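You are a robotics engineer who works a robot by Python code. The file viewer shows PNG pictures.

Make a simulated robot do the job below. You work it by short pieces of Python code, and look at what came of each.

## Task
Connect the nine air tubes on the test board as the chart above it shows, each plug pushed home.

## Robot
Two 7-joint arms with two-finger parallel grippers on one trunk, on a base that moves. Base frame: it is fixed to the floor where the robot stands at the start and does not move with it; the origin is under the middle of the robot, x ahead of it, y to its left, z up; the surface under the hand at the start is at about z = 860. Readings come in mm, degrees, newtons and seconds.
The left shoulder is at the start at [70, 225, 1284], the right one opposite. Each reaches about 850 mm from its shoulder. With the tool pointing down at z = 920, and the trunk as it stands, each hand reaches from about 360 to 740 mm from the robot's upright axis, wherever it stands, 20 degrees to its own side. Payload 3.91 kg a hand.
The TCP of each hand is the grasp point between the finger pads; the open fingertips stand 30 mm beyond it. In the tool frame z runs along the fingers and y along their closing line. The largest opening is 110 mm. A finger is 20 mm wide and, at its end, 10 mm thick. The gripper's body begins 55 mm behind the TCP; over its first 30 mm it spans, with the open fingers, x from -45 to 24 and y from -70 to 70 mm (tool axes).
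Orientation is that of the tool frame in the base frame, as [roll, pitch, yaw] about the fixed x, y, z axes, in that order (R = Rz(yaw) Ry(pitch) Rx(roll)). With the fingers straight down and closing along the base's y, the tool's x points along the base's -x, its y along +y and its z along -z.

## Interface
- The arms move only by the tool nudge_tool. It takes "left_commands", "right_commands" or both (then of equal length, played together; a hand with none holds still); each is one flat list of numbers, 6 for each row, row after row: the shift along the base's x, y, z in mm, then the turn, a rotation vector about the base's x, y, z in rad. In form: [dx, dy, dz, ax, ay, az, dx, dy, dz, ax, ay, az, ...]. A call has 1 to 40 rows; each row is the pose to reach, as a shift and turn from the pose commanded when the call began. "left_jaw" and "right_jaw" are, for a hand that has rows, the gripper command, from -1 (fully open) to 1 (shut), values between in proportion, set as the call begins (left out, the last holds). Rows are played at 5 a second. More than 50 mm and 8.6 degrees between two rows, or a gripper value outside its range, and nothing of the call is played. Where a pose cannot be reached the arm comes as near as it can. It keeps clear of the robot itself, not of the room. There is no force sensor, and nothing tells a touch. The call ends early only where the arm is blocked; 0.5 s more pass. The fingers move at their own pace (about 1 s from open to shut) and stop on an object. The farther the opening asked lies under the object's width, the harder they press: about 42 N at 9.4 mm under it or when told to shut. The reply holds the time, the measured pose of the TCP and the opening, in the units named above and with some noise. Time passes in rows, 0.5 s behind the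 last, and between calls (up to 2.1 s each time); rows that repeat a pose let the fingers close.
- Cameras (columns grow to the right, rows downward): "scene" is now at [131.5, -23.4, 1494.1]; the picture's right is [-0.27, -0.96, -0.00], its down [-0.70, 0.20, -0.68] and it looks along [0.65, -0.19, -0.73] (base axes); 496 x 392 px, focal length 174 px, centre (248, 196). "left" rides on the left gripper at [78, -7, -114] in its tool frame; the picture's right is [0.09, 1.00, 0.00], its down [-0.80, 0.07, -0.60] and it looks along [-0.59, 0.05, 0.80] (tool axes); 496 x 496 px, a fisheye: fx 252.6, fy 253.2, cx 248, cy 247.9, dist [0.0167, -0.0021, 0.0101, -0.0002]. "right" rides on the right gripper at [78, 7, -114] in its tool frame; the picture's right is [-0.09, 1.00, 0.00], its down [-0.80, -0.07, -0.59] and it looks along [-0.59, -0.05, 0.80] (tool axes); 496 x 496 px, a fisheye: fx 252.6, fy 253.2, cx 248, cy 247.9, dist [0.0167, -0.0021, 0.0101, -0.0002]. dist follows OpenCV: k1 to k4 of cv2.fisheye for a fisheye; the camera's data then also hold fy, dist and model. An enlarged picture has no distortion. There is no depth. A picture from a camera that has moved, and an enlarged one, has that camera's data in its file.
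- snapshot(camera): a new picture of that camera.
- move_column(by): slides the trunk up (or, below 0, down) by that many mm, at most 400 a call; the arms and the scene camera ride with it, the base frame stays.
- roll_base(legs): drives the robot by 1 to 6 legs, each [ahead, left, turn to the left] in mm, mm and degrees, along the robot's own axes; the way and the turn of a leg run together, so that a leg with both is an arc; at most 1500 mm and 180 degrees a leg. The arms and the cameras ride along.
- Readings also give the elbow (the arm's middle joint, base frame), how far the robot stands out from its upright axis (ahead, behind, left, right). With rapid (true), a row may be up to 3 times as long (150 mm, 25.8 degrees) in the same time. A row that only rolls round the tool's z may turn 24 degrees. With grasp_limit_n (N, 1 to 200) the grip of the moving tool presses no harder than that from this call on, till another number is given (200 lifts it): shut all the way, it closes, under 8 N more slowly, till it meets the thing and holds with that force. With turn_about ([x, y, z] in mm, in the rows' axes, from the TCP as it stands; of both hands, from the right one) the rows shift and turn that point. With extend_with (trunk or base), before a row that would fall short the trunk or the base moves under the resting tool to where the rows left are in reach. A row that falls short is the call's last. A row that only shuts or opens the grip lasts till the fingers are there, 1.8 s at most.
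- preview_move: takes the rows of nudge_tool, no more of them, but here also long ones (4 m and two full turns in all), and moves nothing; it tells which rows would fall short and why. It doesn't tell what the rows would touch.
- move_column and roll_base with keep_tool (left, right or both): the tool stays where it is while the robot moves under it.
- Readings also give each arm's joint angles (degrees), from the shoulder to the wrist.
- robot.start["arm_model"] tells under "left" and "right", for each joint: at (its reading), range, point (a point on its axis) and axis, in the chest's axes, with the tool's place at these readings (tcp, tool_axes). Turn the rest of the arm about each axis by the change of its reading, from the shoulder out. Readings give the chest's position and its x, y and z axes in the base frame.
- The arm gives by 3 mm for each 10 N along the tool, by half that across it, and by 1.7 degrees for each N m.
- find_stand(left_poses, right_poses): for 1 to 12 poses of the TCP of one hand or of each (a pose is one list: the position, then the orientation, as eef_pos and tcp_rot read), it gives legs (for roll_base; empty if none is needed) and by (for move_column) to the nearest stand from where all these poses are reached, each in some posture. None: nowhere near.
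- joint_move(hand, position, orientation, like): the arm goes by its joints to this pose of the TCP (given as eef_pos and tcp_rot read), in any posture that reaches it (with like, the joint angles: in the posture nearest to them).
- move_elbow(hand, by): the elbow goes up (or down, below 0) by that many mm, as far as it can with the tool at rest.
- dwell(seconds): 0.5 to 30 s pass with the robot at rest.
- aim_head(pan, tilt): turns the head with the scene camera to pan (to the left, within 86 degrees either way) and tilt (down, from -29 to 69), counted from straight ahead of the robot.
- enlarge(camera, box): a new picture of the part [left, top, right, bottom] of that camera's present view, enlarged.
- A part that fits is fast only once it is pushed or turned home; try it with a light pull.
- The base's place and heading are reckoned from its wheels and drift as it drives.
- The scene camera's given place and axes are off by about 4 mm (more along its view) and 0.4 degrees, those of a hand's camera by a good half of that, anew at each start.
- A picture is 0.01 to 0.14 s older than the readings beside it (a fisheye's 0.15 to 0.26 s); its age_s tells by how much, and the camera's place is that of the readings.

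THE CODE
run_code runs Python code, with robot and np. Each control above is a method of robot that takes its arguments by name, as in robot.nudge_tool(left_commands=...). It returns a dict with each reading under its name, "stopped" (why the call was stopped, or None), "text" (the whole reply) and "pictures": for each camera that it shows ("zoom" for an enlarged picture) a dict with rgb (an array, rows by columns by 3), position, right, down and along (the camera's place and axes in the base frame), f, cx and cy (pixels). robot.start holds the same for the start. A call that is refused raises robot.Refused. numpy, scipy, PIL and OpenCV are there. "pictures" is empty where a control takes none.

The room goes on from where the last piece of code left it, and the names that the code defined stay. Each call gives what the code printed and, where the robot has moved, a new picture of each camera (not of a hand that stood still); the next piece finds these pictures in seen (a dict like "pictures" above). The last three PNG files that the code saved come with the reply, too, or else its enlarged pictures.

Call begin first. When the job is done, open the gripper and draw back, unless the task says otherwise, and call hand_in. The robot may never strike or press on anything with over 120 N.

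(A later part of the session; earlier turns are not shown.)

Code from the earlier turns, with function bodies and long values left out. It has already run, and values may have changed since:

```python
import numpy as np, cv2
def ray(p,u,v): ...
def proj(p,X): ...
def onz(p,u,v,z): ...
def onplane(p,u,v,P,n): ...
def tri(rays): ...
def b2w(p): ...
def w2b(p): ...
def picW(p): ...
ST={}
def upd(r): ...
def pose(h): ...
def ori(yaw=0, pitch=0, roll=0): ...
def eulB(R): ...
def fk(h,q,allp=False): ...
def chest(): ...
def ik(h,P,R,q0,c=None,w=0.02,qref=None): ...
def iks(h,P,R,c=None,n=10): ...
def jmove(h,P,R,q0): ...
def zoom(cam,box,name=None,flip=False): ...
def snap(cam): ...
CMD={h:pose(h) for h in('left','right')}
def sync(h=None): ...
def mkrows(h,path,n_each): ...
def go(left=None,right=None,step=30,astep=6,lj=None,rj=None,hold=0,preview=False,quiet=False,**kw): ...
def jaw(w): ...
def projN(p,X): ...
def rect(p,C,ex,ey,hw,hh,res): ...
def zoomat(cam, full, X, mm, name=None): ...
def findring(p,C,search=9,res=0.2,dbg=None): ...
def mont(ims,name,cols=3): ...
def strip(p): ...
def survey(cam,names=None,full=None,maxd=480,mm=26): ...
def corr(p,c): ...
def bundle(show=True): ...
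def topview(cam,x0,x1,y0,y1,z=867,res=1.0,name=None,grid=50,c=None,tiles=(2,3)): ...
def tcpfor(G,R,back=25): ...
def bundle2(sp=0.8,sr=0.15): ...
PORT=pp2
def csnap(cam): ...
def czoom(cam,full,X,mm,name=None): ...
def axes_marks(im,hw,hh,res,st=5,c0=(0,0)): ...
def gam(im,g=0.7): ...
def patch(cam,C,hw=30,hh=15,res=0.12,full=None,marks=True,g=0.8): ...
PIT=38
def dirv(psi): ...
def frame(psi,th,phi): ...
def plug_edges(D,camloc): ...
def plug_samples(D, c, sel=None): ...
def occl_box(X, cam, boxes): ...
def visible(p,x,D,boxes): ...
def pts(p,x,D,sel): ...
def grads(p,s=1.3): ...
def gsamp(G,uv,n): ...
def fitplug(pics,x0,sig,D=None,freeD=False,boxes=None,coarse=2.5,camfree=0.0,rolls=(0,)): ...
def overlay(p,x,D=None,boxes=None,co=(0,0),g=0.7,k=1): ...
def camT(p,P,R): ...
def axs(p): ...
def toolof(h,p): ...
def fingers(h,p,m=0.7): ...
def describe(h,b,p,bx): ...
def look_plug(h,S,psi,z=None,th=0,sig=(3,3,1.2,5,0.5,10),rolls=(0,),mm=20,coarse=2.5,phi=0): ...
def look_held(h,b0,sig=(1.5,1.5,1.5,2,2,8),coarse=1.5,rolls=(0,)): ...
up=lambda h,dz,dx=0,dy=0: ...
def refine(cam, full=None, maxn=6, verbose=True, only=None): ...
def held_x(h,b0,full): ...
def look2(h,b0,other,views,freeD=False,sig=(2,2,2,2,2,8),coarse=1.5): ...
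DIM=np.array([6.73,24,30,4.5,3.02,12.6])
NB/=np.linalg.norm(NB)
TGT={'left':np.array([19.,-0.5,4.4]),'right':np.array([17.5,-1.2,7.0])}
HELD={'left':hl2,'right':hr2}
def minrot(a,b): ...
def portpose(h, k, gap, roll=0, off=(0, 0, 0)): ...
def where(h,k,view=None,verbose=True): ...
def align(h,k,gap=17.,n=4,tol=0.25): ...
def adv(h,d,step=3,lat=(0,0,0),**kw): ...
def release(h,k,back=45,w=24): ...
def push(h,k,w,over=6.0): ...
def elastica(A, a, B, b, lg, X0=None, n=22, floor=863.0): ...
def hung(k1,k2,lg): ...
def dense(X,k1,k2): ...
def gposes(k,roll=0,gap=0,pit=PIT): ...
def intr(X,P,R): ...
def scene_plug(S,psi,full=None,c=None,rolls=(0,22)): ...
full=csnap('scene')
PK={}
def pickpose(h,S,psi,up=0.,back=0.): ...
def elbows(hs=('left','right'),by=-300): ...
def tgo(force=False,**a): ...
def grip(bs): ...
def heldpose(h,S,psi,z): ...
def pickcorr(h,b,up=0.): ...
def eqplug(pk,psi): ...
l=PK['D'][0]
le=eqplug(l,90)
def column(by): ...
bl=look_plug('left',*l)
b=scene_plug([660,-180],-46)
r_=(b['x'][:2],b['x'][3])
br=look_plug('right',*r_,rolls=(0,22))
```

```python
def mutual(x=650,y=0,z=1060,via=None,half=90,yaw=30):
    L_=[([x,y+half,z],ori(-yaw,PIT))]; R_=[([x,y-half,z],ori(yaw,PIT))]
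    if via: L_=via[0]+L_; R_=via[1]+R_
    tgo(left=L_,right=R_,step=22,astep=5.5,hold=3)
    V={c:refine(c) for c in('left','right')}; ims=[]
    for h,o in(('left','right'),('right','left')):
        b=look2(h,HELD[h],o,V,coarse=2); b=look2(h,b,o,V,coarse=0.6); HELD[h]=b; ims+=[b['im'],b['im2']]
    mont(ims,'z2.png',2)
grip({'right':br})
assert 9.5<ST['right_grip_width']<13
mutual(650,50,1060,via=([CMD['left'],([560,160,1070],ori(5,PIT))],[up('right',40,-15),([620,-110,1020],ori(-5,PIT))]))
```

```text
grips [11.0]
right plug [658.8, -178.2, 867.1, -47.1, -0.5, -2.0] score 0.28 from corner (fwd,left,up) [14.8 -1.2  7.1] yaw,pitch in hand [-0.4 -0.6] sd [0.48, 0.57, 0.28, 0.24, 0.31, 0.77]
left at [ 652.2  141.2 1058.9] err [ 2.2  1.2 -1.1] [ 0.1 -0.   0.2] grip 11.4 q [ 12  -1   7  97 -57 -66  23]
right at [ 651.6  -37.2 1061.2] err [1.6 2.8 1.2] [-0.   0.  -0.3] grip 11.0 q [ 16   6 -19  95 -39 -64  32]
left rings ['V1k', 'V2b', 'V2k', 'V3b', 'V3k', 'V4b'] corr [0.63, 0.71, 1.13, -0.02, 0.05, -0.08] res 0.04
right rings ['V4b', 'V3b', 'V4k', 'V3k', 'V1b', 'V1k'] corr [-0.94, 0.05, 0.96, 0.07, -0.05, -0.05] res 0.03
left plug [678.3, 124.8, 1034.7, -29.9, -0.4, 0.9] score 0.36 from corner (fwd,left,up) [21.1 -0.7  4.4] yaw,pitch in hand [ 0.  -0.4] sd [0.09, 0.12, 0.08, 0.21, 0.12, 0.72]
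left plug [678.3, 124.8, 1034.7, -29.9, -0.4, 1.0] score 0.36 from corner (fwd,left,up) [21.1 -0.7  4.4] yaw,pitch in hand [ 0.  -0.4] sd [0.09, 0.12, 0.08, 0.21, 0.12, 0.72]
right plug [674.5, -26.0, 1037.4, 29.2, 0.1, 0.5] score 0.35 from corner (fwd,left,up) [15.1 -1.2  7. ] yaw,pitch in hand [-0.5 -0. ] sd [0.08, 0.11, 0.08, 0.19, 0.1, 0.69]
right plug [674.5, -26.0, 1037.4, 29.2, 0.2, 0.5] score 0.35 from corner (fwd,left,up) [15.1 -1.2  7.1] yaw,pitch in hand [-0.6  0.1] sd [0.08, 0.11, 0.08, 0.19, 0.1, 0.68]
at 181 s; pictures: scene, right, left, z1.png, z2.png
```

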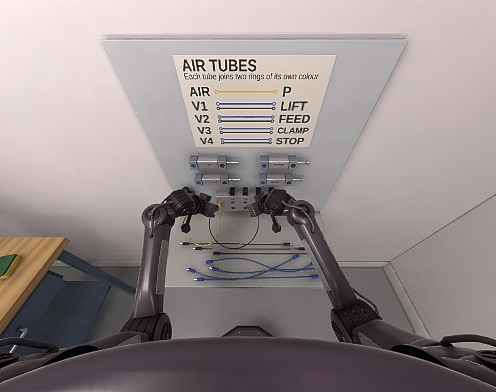

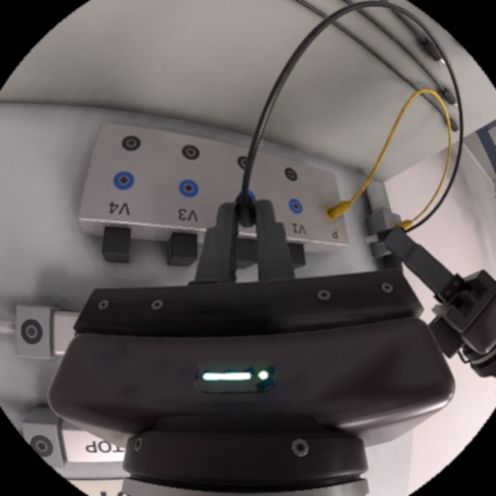

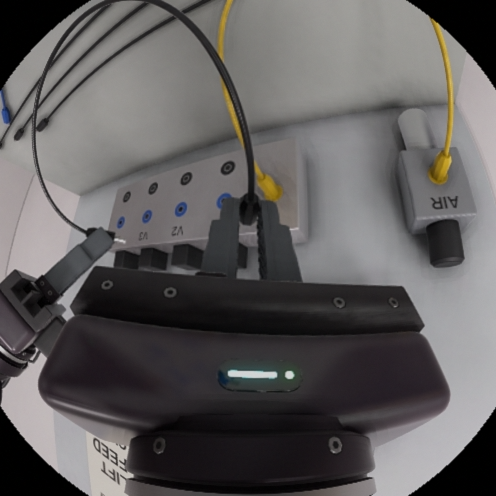

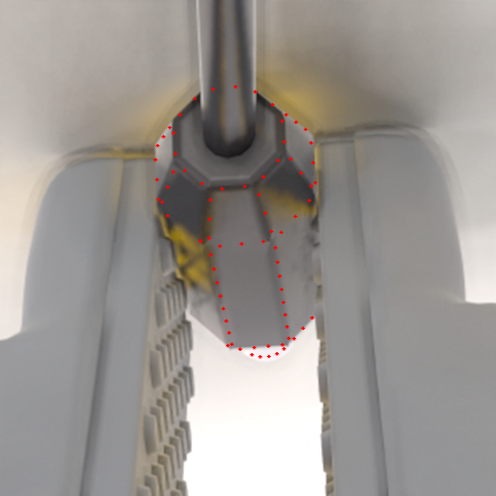

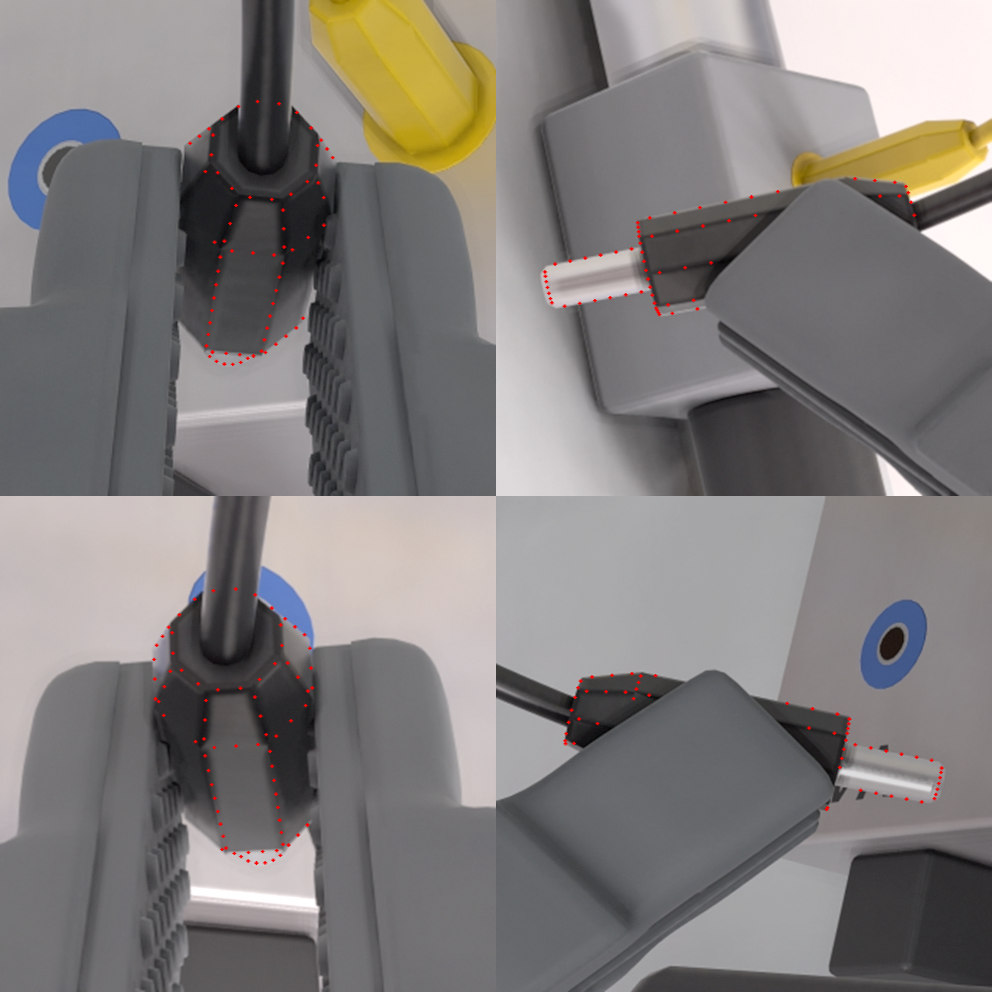

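```python
def align(h,k,gap=17.,n=4,tol=0.55):
    for i in range(n):
        w=where(h,k,verbose=False)
        ang=np.degrees(np.arccos(min(1,w['a']@NB)))
        if np.linalg.norm(w['lat'])<tol and ang<0.8 and w['gap']>13.5 and w['gap']<20: return w
        Q=minrot(w['a'],NB) if ang>0.5 else np.eye(3); P,R=CMD[h]; arm=w['tip']-w['P']
        d=-w['lat']*(1 if i==0 else 0.75)+NB*(w['gap']-gap)*0.8-(Q@arm-arm)
        r=go(**{h:(P+d,Q@R)},hold=2,quiet=True)
    return where(h,k,verbose=False)
def peek(h,k,mm=30):
    o='left' if h=='right' else 'right'; ims=[gam(czoom(h,csnap(h),PORT[k]-NB*12,mm)['rgb'])]
    f=csnap(o); u,v=proj(f,PORT[k]-NB*12)
    if 10<u<486 and 10<v<300: ims.append(gam(czoom(o,f,PORT[k]-NB*12,mm+10)['rgb']))
    return ims
tgo(left=[([650,150,1050],ori(-30,PIT))]*2,right=[portpose('right','V3k',50,off=(0,0,30)),portpose('right','V3k',20)],step=15,hold=3)
w=align('right','V3k'); ims=peek('right','V3k')
if np.linalg.norm(w['lat'])<1.0:
    ok=push('right','V3k',w); print(ok); ims+=peek('right','V3k')
mont(ims,'z1.png',2)
```

```text
left at [ 650.9  151.1 1051.8] err [0.9 1.1 1.8] [ 0.1 -0.   0.2] grip 11.4 q [ 11   0   8  96 -56 -64  22]
right at [690.9 -51.3 967.4] err [1.  1.4 1.3] [-0.2  0.1  0. ] grip 11.0 q [ 25  10 -45  75   4 -59  42]
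  right->V3k gap 18.28 tip off (y,z) 1.98 0.13  angle(y,z) -0.15 0.01 rings 4
  right->V3k gap 17.14 tip off (y,z) 0.33 -0.16  angle(y,z) -0.14 0.00 rings 4
  right->V3k gap 9.47 tip off (y,z) -0.11 -0.05  angle(y,z) -0.29 0.02 rings 4
  right->V3k gap 0.19 tip off (y,z) -0.08 -0.10  angle(y,z) -0.61 -0.03 rings 4
  right->V3k gap 0.20 tip off (y,z) -0.07 0.01  angle(y,z) 0.12 -0.06 rings 4
  lag pushing -4.0, pulling 5.1; gap 0.19 -> 0.20
True
at 190 s; pictures: scene, right, left, z1.png
```

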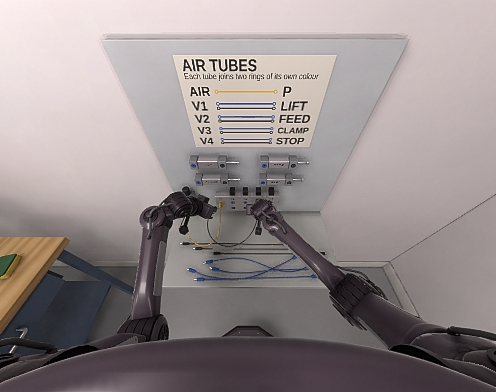

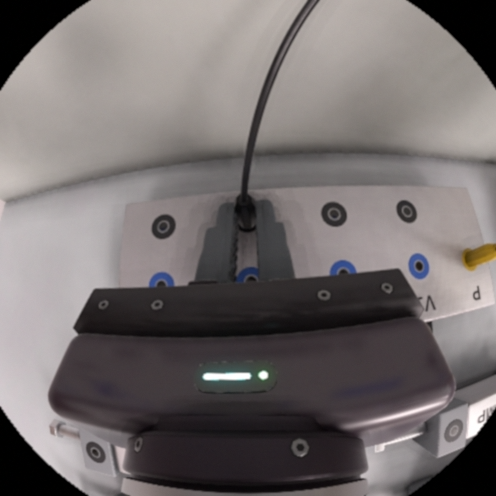

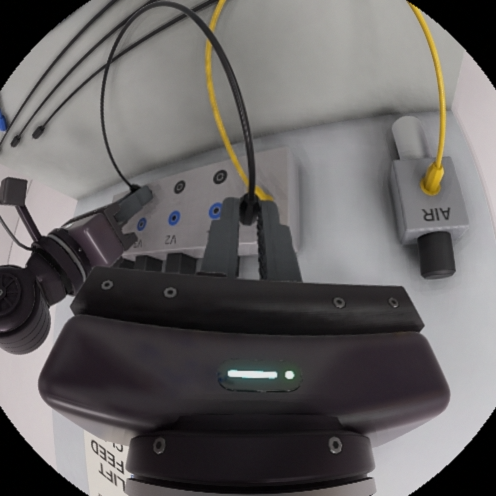

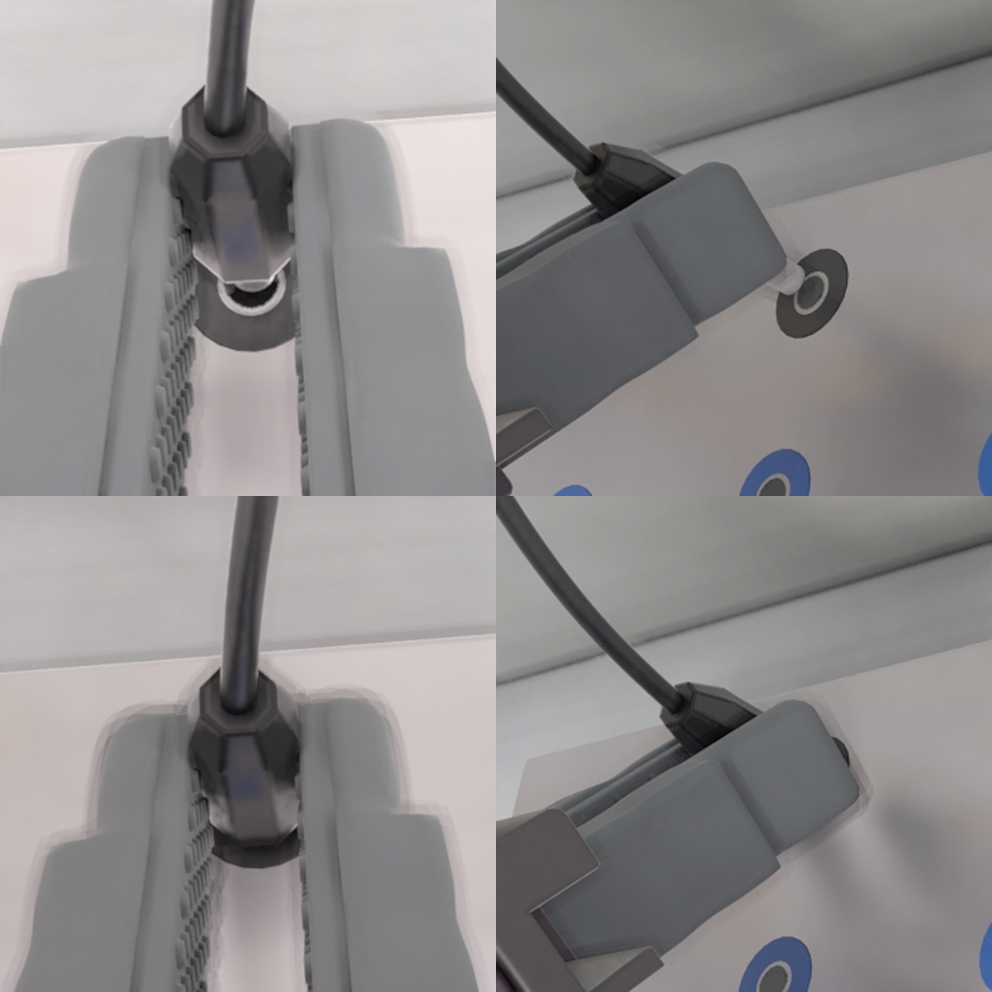

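```python
def seated(k,cams=('left','right'),name=None,rolls=(0,15,30)):
    ps=[]; bx=[]
    for c in cams:
        v=refine(c,verbose=False); fc=corr(v[0],v[1]); u,vv=proj(fc,PORT[k]-NB*14)
        if c!='scene' and not(20<u<476 and 15<vv<280): continue
        p=corr(zoomat(c,fc,PORT[k]-NB*14,28),v[1]); ps.append(p)
        if c!='scene': bx+=fingers(c,p)
    D=DIM.copy(); D[5]=3.01; D[4]=0.5
    b=fitplug(ps,np.r_[PORT[k],-0.2,0,0],np.array([1.5,.1,.1,.5,.5,10]),D=D,boxes=bx,coarse=0.8,camfree=0.1,rolls=rolls)
    g=(PORT[k]-b['x'][:3])@NB; print(k,'seated gap %.2f'%g,np.round(b['x'],1).tolist(),'score %.2f'%b['score'],len(ps),'views')
    return g,[overlay(p,b['x'],D,boxes=bx) for p in ps]
h='right'
go(right=CMD[h],rj=jaw(20),hold=4,quiet=True); adv(h,-4); go(right=CMD[h],rj=1,hold=5,quiet=True); print(ST['right_grip_width'])
adv(h,6,step=2); print(pose(h)[0]-CMD[h][0]); adv(h,-6)
release('right','V3k')
tgo(right=([640,-140,1000],ori(40,PIT)),hold=2)
g,ims=seated('V3k'); g,ims2=seated('P'); mont(ims+ims2,'z1.png',2)
```

```text
11.4
[-4.5  0.   0.6]
right at [ 642.5 -138.9 1000.5] err [2.5 1.1 0.5] [-0.1 -0.4 -0.2] grip 24.4 q [ 14  20 -13  89 -54 -43  32]
V3k seated gap 1.16 [734.5, -53.8, 943.3, -1.4, -1.0, 3.0] score 0.31 2 views
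P seated gap -0.05 [736.3, 121.4, 985.4, -0.1, -0.1, 39.9] score 0.27 2 views
at 202 s; pictures: scene, right, z1.png
```

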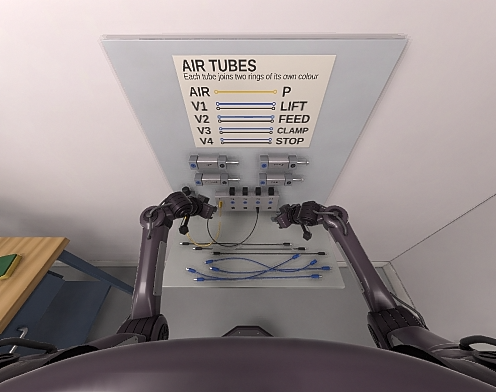

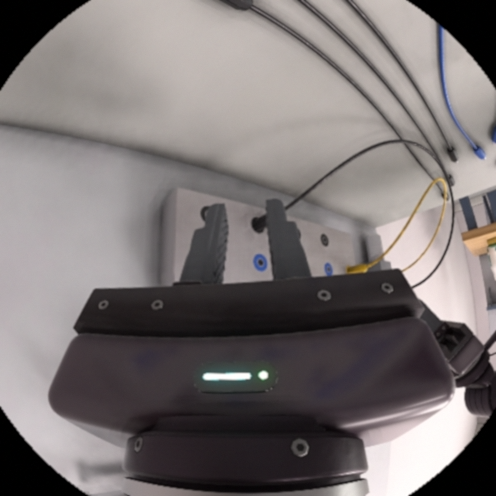

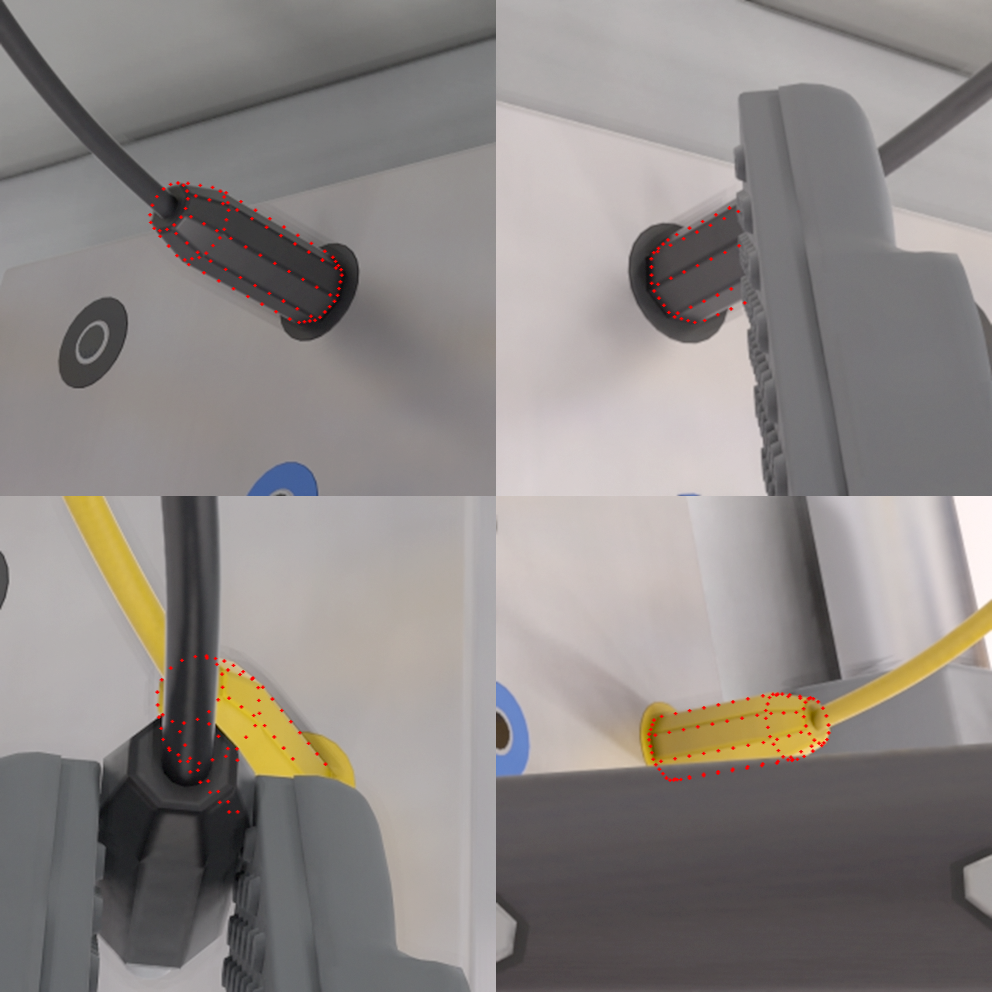

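```python
tgo(right=([670,-135,1030],ori(60,PIT)),rj=jaw(70),hold=4)
g,ims=seated('V3k'); 
p=czoom('right',csnap('right'),PORT['V3k']-NB*6,16)
mont(ims+[gam(p['rgb'],0.5)],'z1.png',3)
```

```text
right at [ 673.1 -134.1 1030.3] err [3.1 0.9 0.3] [ 0.  -0.2 -0.2] grip 70.0 q [ 30  20 -14  72 -72 -33  25]
V3k seated gap -0.05 [735.7, -53.8, 943.3, 0.8, 0.1, 5.0] score 0.33 2 views
at 203 s; pictures: scene, right, z1.png
```

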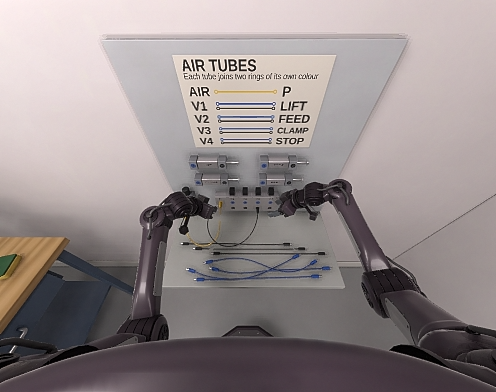

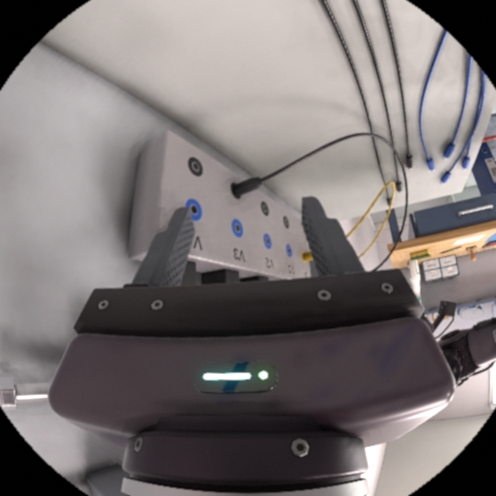

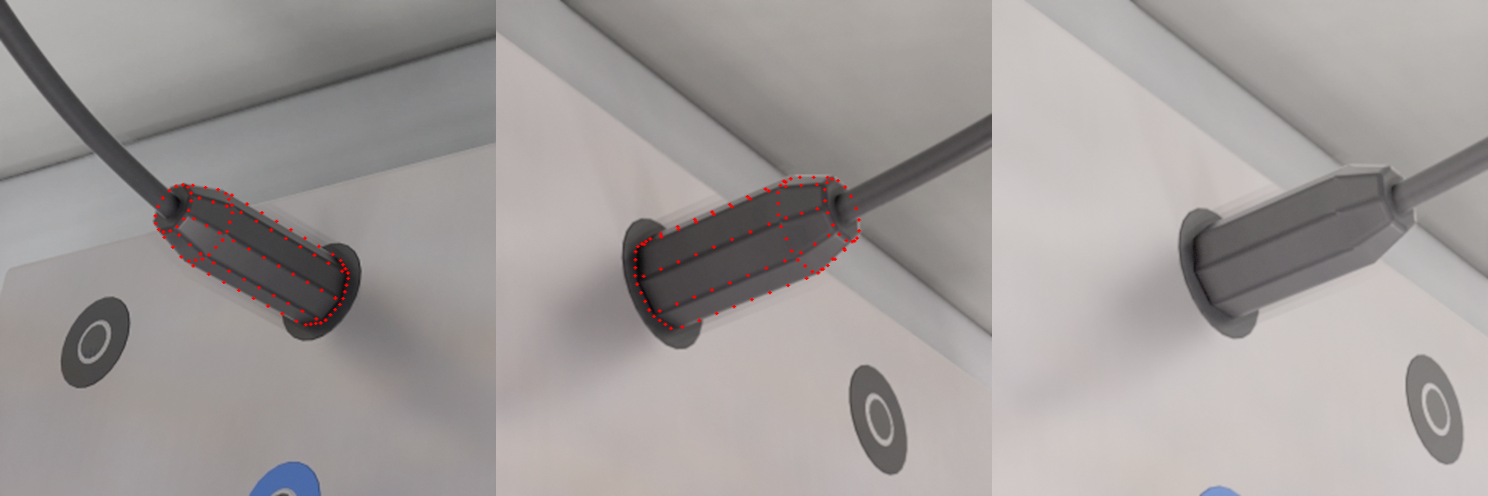

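```python
def seated(k,cams=('left','right'),views=None,mm=22,ret=False):
    ps=[]; bxs=[]
    for c in cams:
        v=(views or {}).get(c) or refine(c,verbose=False); fc=corr(v[0],v[1]); u,vv=proj(fc,PORT[k]-NB*14)
        if c!='scene' and not(20<u<476 and 15<vv<275): continue
        p=corr(zoomat(c,fc,PORT[k]-NB*14,mm),v[1]); ps.append(p); bxs.append(fingers(c,p) if c!='scene' else None)
    D=DIM.copy(); D[5]=3.01; D[4]=0.5; ims=[]; out=[]
    gs=np.arange(-1.5,5,0.1); rs=np.arange(0,45,3.)
    for p,bx in zip(ps,bxs):
        G=grads(p,1.0); Sx=np.zeros((len(rs),len(gs)))
        for i,ro in enumerate(rs):
            x=np.r_[PORT[k],-0.2,0,ro]; sel,ok,Wt=visible(p,x,D,bx)
            F=frame(*x[3:]); P_,T_,_,tag,_=plug_samples(D,F.T@(p['position']-x[:3]),sel); ok&=(tag==0)
            if ok.sum()<10: continue
            uv,n=pts(p,x,D,sel); x2=x.copy(); x2[:3]-=NB; du=pts(p,x2,D,sel)[0]-uv
            w=Wt*ok*(0.15+np.abs((du*n).sum(1))/np.linalg.norm(du,axis=1))*np.where(P_[:,0]>-0.1,0.3,1)
            Sx[i]=(np.sqrt(gsamp(G,uv[None]+gs[:,None,None]*du[None],n[None]))*w).sum(1)/w.sum()
        i,j=np.unravel_index(Sx.argmax(),Sx.shape); out.append((round(float(gs[j]),2),float(rs[i]),round(float(Sx.max()),2)))
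        ims.append(overlay(p,np.r_[PORT[k]-NB*gs[j],-0.2,0,rs[i]],D,boxes=bx,g=0.55))
    print(k,'seated (gap,roll,score) per view',out)
    return out,ims
o,ims=seated('V3k'); o,ims2=seated('P',('right',)); o,ims3=seated('AIR',('left',))
mont(ims+ims2+ims3,'z1.png',2)
```

```text
V3k seated (gap,roll,score) per view [(0.2, 6.0, 0.33), (-1.5, 6.0, 0.28)]
P seated (gap,roll,score) per view [(-0.1, 42.0, 0.43)]
AIR seated (gap,roll,score) per view [(0.6, 0.0, 0.3)]
at 203 s; pictures: z1.png
```

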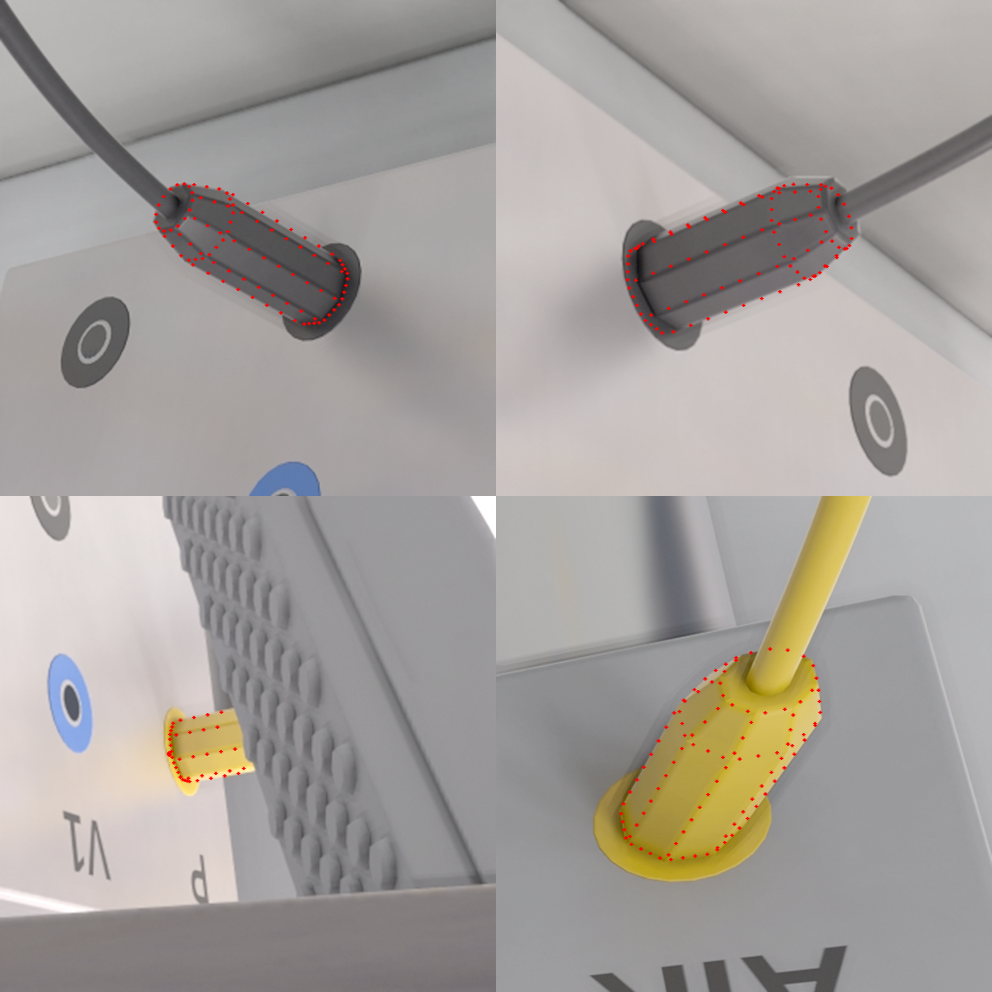

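```python
def insert(h,k,via=(),other=None,roll=0,twoview=True):
    o='left' if h=='right' else 'right'
    a={h:list(via)+[portpose(h,k,45,roll),portpose(h,k,20,roll)]}
    if other is not None: a[o]=other
    tgo(**a,step=18,astep=5,hold=3)
    b0=HELD[h]; b=look_held(h,b0,sig=(.5,.5,.5,.7,.7,4),coarse=1.0)
    tip=lambda b:ori(0,PIT)@(b['tool']+b['ax']*DIM[5])
    dt=tip(b)-tip(b0); print('  tip change in grip',np.round(dt,2).tolist())
    if np.hypot(dt[1],dt[2])>0.7: print('  plug moved in the grip'); mont([b['im']]+peek(h,k),'z1.png',2); return False
    w=align(h,k); ims=peek(h,k)
    ok=False
    if np.linalg.norm(w['lat'])<1.1:
        ok=push(h,k,w); ims+=peek(h,k)
    mont(ims,'z1.png',2); print(k,'HOME' if ok else 'NOT DONE'); return ok
ok=insert('left','CLAMPk',via=[([640,130,1110],ori(-10,PIT))],other=([640,-130,1130],ori(45,PIT)))
```

```text
left at [ 685.1   91.9 1141.3] err [ 0.8 -0.4  0.5] [-0.  -0.3 -0.3] grip 11.4 q [ 24  10 -24 100 -20 -82  44]
right at [ 642.2 -127.8 1129.6] err [ 2.2  2.2 -0.4] [-0.1 -0.2 -0.1] grip 70.0 q [ 34  33 -25  98 -75 -34  66]
left plug [716.6, 92.1, 1115.9, -0.5, 0.7, 0.3] score 0.40 from corner (fwd,left,up) [21.  -0.7  4.6] yaw,pitch in hand [0.1 0. ] sd [0.42, 0.07, 0.17, 0.17, 0.17, 0.85]
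  tip change in grip [-0.02, 0.0, 0.28]
  left->CLAMPk gap 19.48 tip off (y,z) 0.25 1.19  angle(y,z) 0.26 0.33 rings 6
  left->CLAMPk gap 17.19 tip off (y,z) 0.62 -0.14  angle(y,z) 0.24 0.33 rings 6
  left->CLAMPk gap 16.82 tip off (y,z) -0.07 -0.01  angle(y,z) 0.26 0.30 rings 6
  left->CLAMPk gap 9.69 tip off (y,z) 0.03 -0.11  angle(y,z) 0.06 0.22 rings 6
  left->CLAMPk gap -0.23 tip off (y,z) -0.00 -0.20  angle(y,z) -0.31 0.28 rings 6
  left->CLAMPk gap -0.22 tip off (y,z) 0.08 -0.14  angle(y,z) 0.55 0.30 rings 6
  lag pushing -4.8, pulling 3.3; gap -0.23 -> -0.22
CLAMPk HOME
at 213 s; pictures: scene, right, left, z1.png
```

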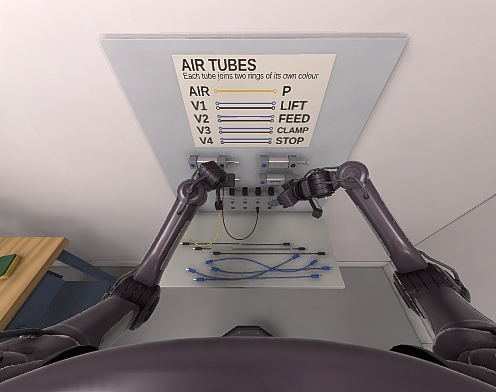

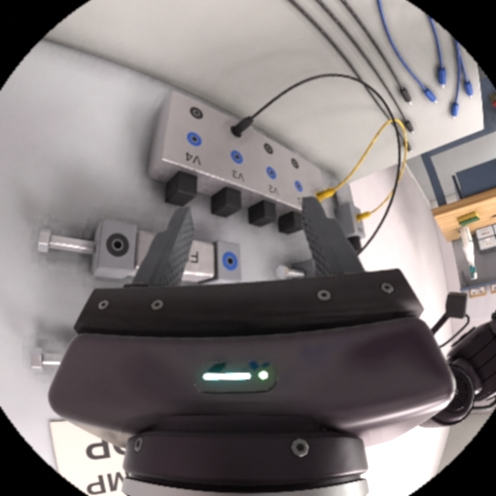

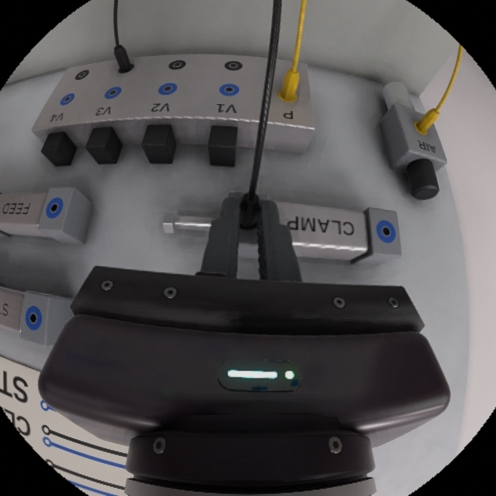

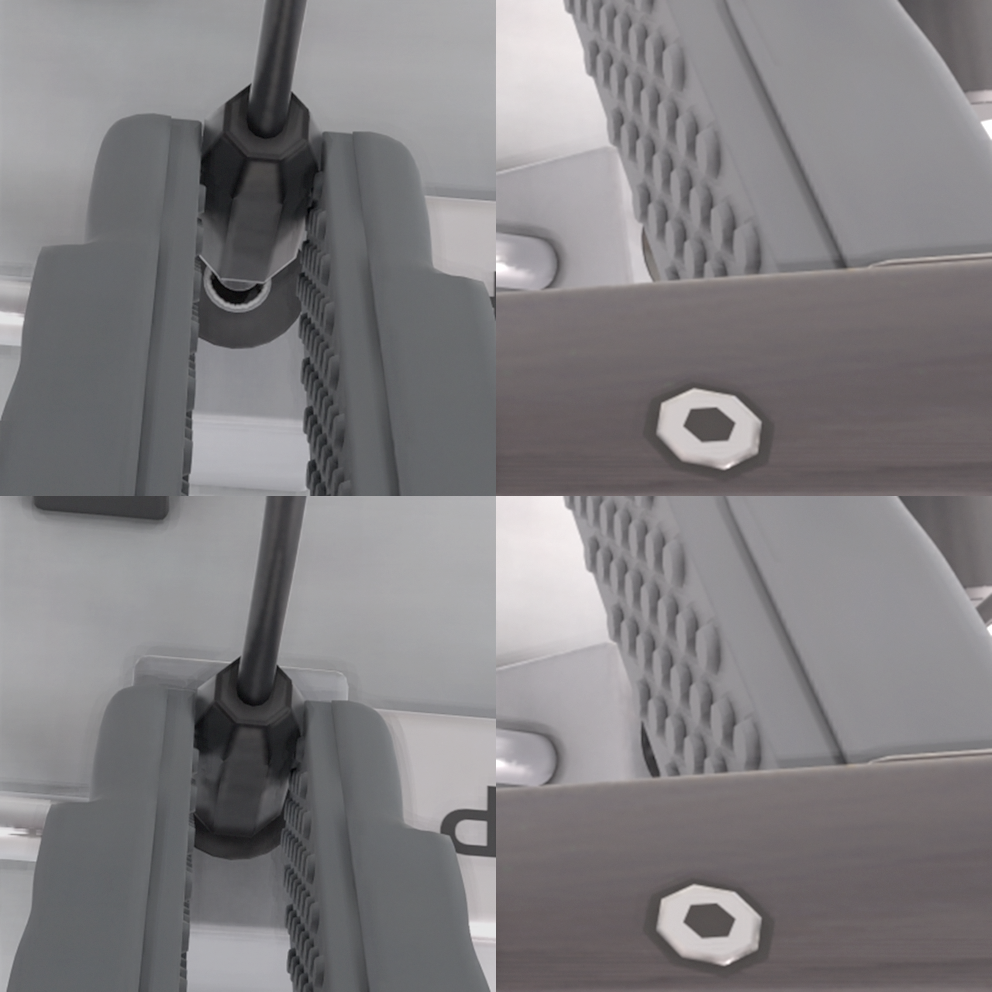

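```python
def grip(bs,pk=None):
    tgo(**{h:[pickcorr(h,b,6),pickcorr(h,b,1.2)] for h,b in bs.items()},step=5,hold=2,quiet=True)
    bs={h:look_plug(h,b['x'][:2],b['x'][3],z=b['x'][2],phi=b['x'][5]) for h,b in bs.items()}
    tgo(**{h:pickcorr(h,b,0) for h,b in bs.items()},step=5,hold=1,quiet=True)
    a={h:CMD[h] for h in bs}; a.update({h[0]+'j':1 for h in bs})
    go(**a,hold=5,quiet=True)
    print('grips',[ST[h+'_grip_width'] for h in bs])
    for h,b in bs.items():
        b0=dict(b); b0['tool']=np.array([10,0,30.])+ori(0,PIT).T@TGT[h]; b0['F']=ori(0,PIT).T@frame(0,0,0)
        HELD[h]=look_held(h,b0,sig=(1.5,1.5,1.5,1.5,1.,5),coarse=3)
    mont([HELD[h]['im'] for h in bs],'z1.png')
    assert all(9.5<ST[h+'_grip_width']<13 for h in bs)
TGT['right'][0]=18.3; TGT['left'][0]=19.6
def park(lz=1100):
    tgo(left=([520,300,lz],ori(0,PIT)),right=([520,-330,lz],ori(0,PIT)),hold=1,lj=jaw(21),rj=jaw(21))
release('left','CLAMPk')
tgo(left=[([560,110,1190],ori(0,PIT))],right=[([580,-200,1130],ori(20,PIT))],quiet=True)
park()
full=csnap('scene'); ims=[]
for n_ in 'ABC':
    new=[]
    for (S,psi) in PK[n_]:
        b=scene_plug(S,psi,full); print(n_,np.round(b['x'],1),'%.2f'%b['score']); ims.append(b['im']); new.append((b['x'][:2],b['x'][3]))
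    PK[n_]=new
tv=topview('scene',380,780,-380,340,res=0.65,name='z1.png')
```

```text
Traceback (most recent call last):
  File "code58", line 19, in <module>
    park()
    ~~~~^^
  File "code58", line 16, in park
    tgo(left=([520,300,lz],ori(0,PIT)),right=([520,-330,lz],ori(0,PIT)),hold=1,lj=jaw(21),rj=jaw(21))
    ~~~^^^^^^^^^^^^^^^^^^^^^^^^^^^^^^^^^^^^^^^^^^^^^^^^^^^^^^^^^^^^^^^^^^^^^^^^^^^^^^^^^^^^^^^^^^^^^^
  File "code44", line 18, in tgo
    if 'every row' not in t and not force: raise RuntimeError('preview: '+t)
                                           ^^^^^^^^^^^^^^^^^^^^^^^^^^^^^^^^^
RuntimeError: preview: left hand would fall short: row 7, 8 (row 7: the arm would meet the robot's body; short by 26.0 mm and 0.0 degrees; another posture of the arm reaches the last pose; with extend_with the robot looks for a place from which the rows are in reach)
at 218 s; pictures: scene, right, left
```

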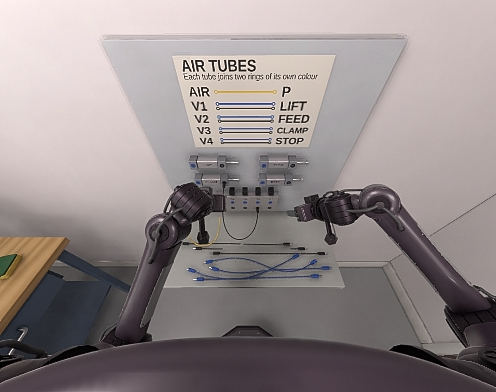

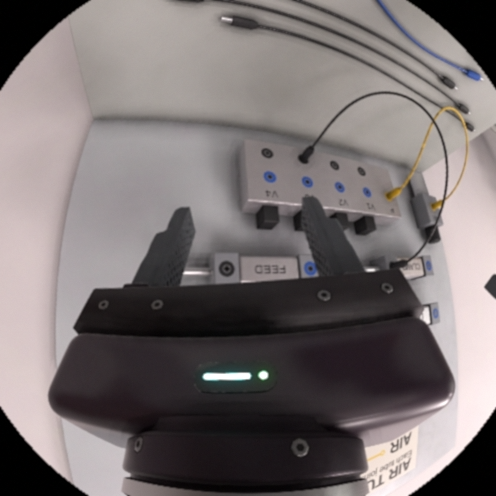

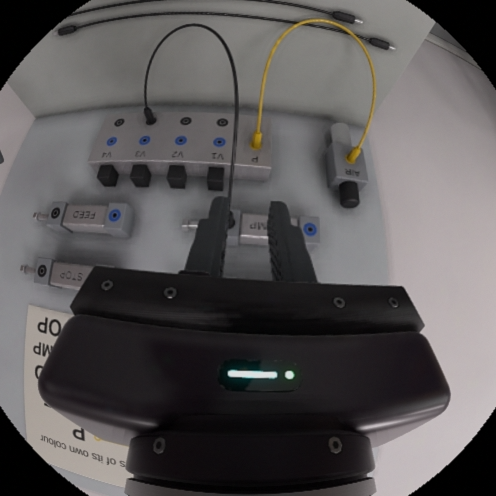

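```python
def refit(ns):
    full=csnap('scene'); ims=[]
    for n_ in ns:
        new=[]
        for (S,psi) in PK[n_]:
            b=scene_plug(S,psi,full); print(n_,np.round(b['x'],1),'%.2f'%b['score']); ims.append(b['im']); new.append((b['x'][:2],b['x'][3]))
        PK[n_]=new
    mont(ims,'z3.png',4)
print(ST['left_joint angles'],ST['right_joint angles'])
refit('A')
l,r_=PK['A']
tgo(left=[([520,230,1080],ori(25,PIT))],right=[([520,-220,1070],ori(-15,PIT))],lj=jaw(21),rj=jaw(21))
tgo(left=[([500,270,970],ori(65,PIT)),pickpose('left',[510,299],85,35,4),pickpose('left',*l,28,4),pickpose('left',*l,13,4)],
    right=[([520,-200,980],ori(-55,PIT)),pickpose('right',[540,-202],-80,45,4),pickpose('right',*r_,30,4),pickpose('right',*r_,13,4)],hold=2,step=22)
bl=look_plug('left',*l); br=look_plug('right',*r_); mont([bl['im'],br['im']],'z1.png')
```

```text
[7.0, 8.9, -19.1, 128.9, -21.0, -97.0, 41.8] [19.5, 47.3, -19.5, 119.3, -70.7, -43.6, 92.8]
A [584.5 298.8 867.2  89.1  -0.3   5.9] 0.39
A [ 581.2 -201.5  867.2  -90.    -0.    -6.1] 0.38
left at [ 520.8  230.3 1081.8] err [0.8 0.3 1.8] [-0.   0.  -0.2] grip 21.3 q [ -5  42 -24 128 -10 -84  74]
right at [ 521.4 -217.5 1070.1] err [1.4 2.5 0.1] [-0.5  0.  -0.2] grip 21.2 q [  6  45 -26 125 -57 -76 114]
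left at [582.1 264.9 905.6] err [-1.4  0.3  0. ] [ 0.2  0.2 -0.3] grip 21.3 q [ 25  20 -48  69   9 -96 115]
right at [ 584.5 -166.6  903.4] err [2.1 2.  0.4] [-0.1  0.1 -0. ] grip 21.2 q [  31    8  -48   58  -18 -100  144]
left plug [586.8, 297.8, 866.4, 90.1, -0.3, -1.1] score 0.30 from corner (fwd,left,up) [23.1 -2.3 -9.4] yaw,pitch in hand [ 1.3 -0.4] sd [0.05, 0.54, 0.25, 0.14, 0.22, 0.76]
right plug [581.4, -202.7, 866.5, -90.4, 0.3, -2.9] score 0.29 from corner (fwd,left,up) [23.8 -2.9 -7.1] yaw,pitch in hand [-0.3  0.1] sd [0.06, 0.56, 0.25, 0.14, 0.21, 0.7]
at 225 s; pictures: scene, right, left, z3.png, z1.png
```

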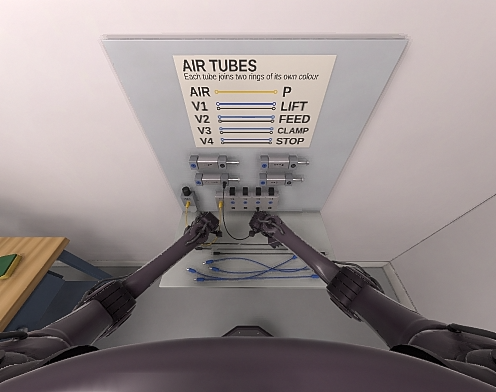

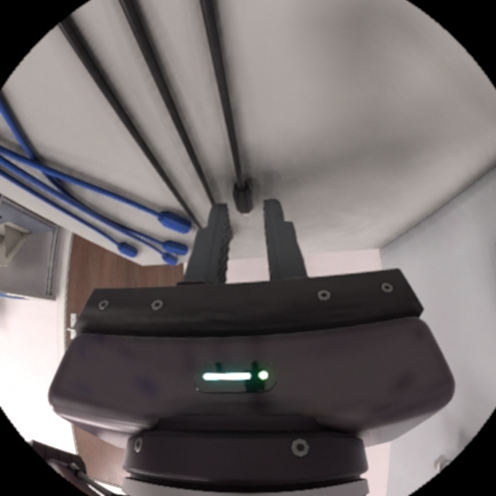

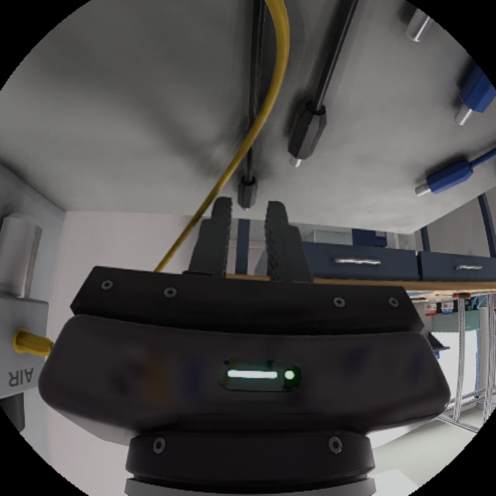

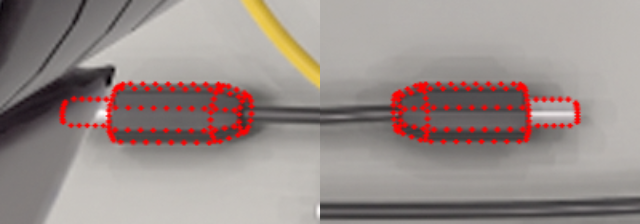

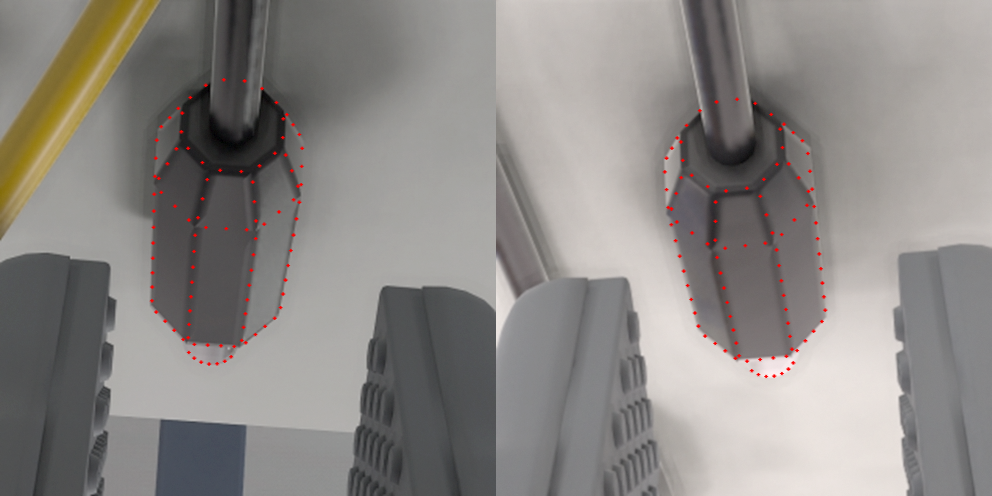

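```python
grip({'left':bl,'right':br})
tgo(left=[up('left',10,0,-3),up('left',36,-10,-4),up('left',42,-85,-4)],right=[up('right',10,0,3),up('right',36,-10,4),up('right',42,-70,4)],step=14)
mutual(560,-70,1060,via=([([500,200,980],ori(45,PIT)),([520,80,1040],ori(0,PIT))],[([520,-190,980],ori(-45,PIT)),([540,-180,1040],ori(0,PIT))]))
```

```text
left plug [586.2, 298.8, 867.1, 90.1, -0.2, 0.9] score 0.34 from corner (fwd,left,up) [19.4  0.9  3.3] yaw,pitch in hand [ 1.4 -0.4] sd [0.05, 0.53, 0.21, 0.14, 0.2, 0.7]
right plug [580.7, -202.9, 865.6, -90.5, 0.3, -2.6] score 0.30 from corner (fwd,left,up) [18.4 -1.5  5.7] yaw,pitch in hand [-0.4  0.1] sd [0.06, 0.56, 0.21, 0.15, 0.21, 0.7]
grips [11.5, 11.4]
left plug [585.8, 297.0, 866.7, 90.3, -0.4, 1.8] score 0.29 from corner (fwd,left,up) [18.7 -0.3  4.3] yaw,pitch in hand [ 1.5 -0.5] sd [0.08, 0.7, 0.28, 0.18, 0.24, 0.72]
right plug [581.2, -200.7, 868.0, -90.2, -0.2, -2.2] score 0.27 from corner (fwd,left,up) [16.2 -1.1  7.3] yaw,pitch in hand [-0.  -0.5] sd [0.11, 0.79, 0.28, 0.23, 0.31, 0.85]
left at [499.1 264.2 934.5] err [-0.4  0.3  0.6] [ 0.2  0.2 -0.3] grip 11.5 q [  13   31  -48   92    8 -105  121]
right at [ 511.8 -168.8  930.4] err [ 1.2  1.4 -0.4] [-0.2  0.2 -0.1] grip 11.4 q [  18   14  -44   81  -23 -110  149]
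left at [ 559.2   19.1 1060.3] err [-0.8 -0.9  0.3] [-0.1  0.   0.1] grip 11.5 q [ 28  33 -50 111 -46 -55  78]
right at [ 561.9 -158.4 1059.8] err [ 1.9  1.6 -0.2] [-0.  -0.  -0.1] grip 11.4 q [ 46  63 -71 118 -36 -32  87]
left rings ['V1b', 'V2b', 'V1k', 'V2k'] corr [0.55, 0.42, 0.02, -0.04, 0.04, -0.0] res 0.01
right rings ['V4k', 'V2b', 'V2k', 'V1b', 'V1k'] corr [0.12, -0.11, 0.77, 0.04, 0.04, 0.03] res 0.03
left plug [586.6, 4.2, 1033.9, -28.8, -0.2, 1.0] score 0.39 from corner (fwd,left,up) [19.4 -0.4  4. ] yaw,pitch in hand [ 1.  -0.3] sd [0.09, 0.12, 0.08, 0.21, 0.11, 0.64]
left plug [586.6, 4.2, 1033.9, -28.8, -0.2, 0.8] score 0.40 from corner (fwd,left,up) [19.4 -0.3  3.9] yaw,pitch in hand [ 1.  -0.3] sd [0.09, 0.12, 0.08, 0.21, 0.11, 0.63]
right plug [585.7, -145.3, 1036.6, 29.4, 0.2, -2.0] score 0.39 from corner (fwd,left,up) [17.  -1.3  7.1] yaw,pitch in hand [-0.4  0.1] sd [0.09, 0.11, 0.08, 0.2, 0.11, 0.75]
right plug [585.7, -145.3, 1036.6, 29.3, 0.2, -2.0] score 0.39 from corner (fwd,left,up) [17.  -1.3  7.1] yaw,pitch in hand [-0.5  0.1] sd [0.08, 0.11, 0.08, 0.2, 0.11, 0.71]
at 237 s; pictures: scene, right, left, z1.png, z2.png
```

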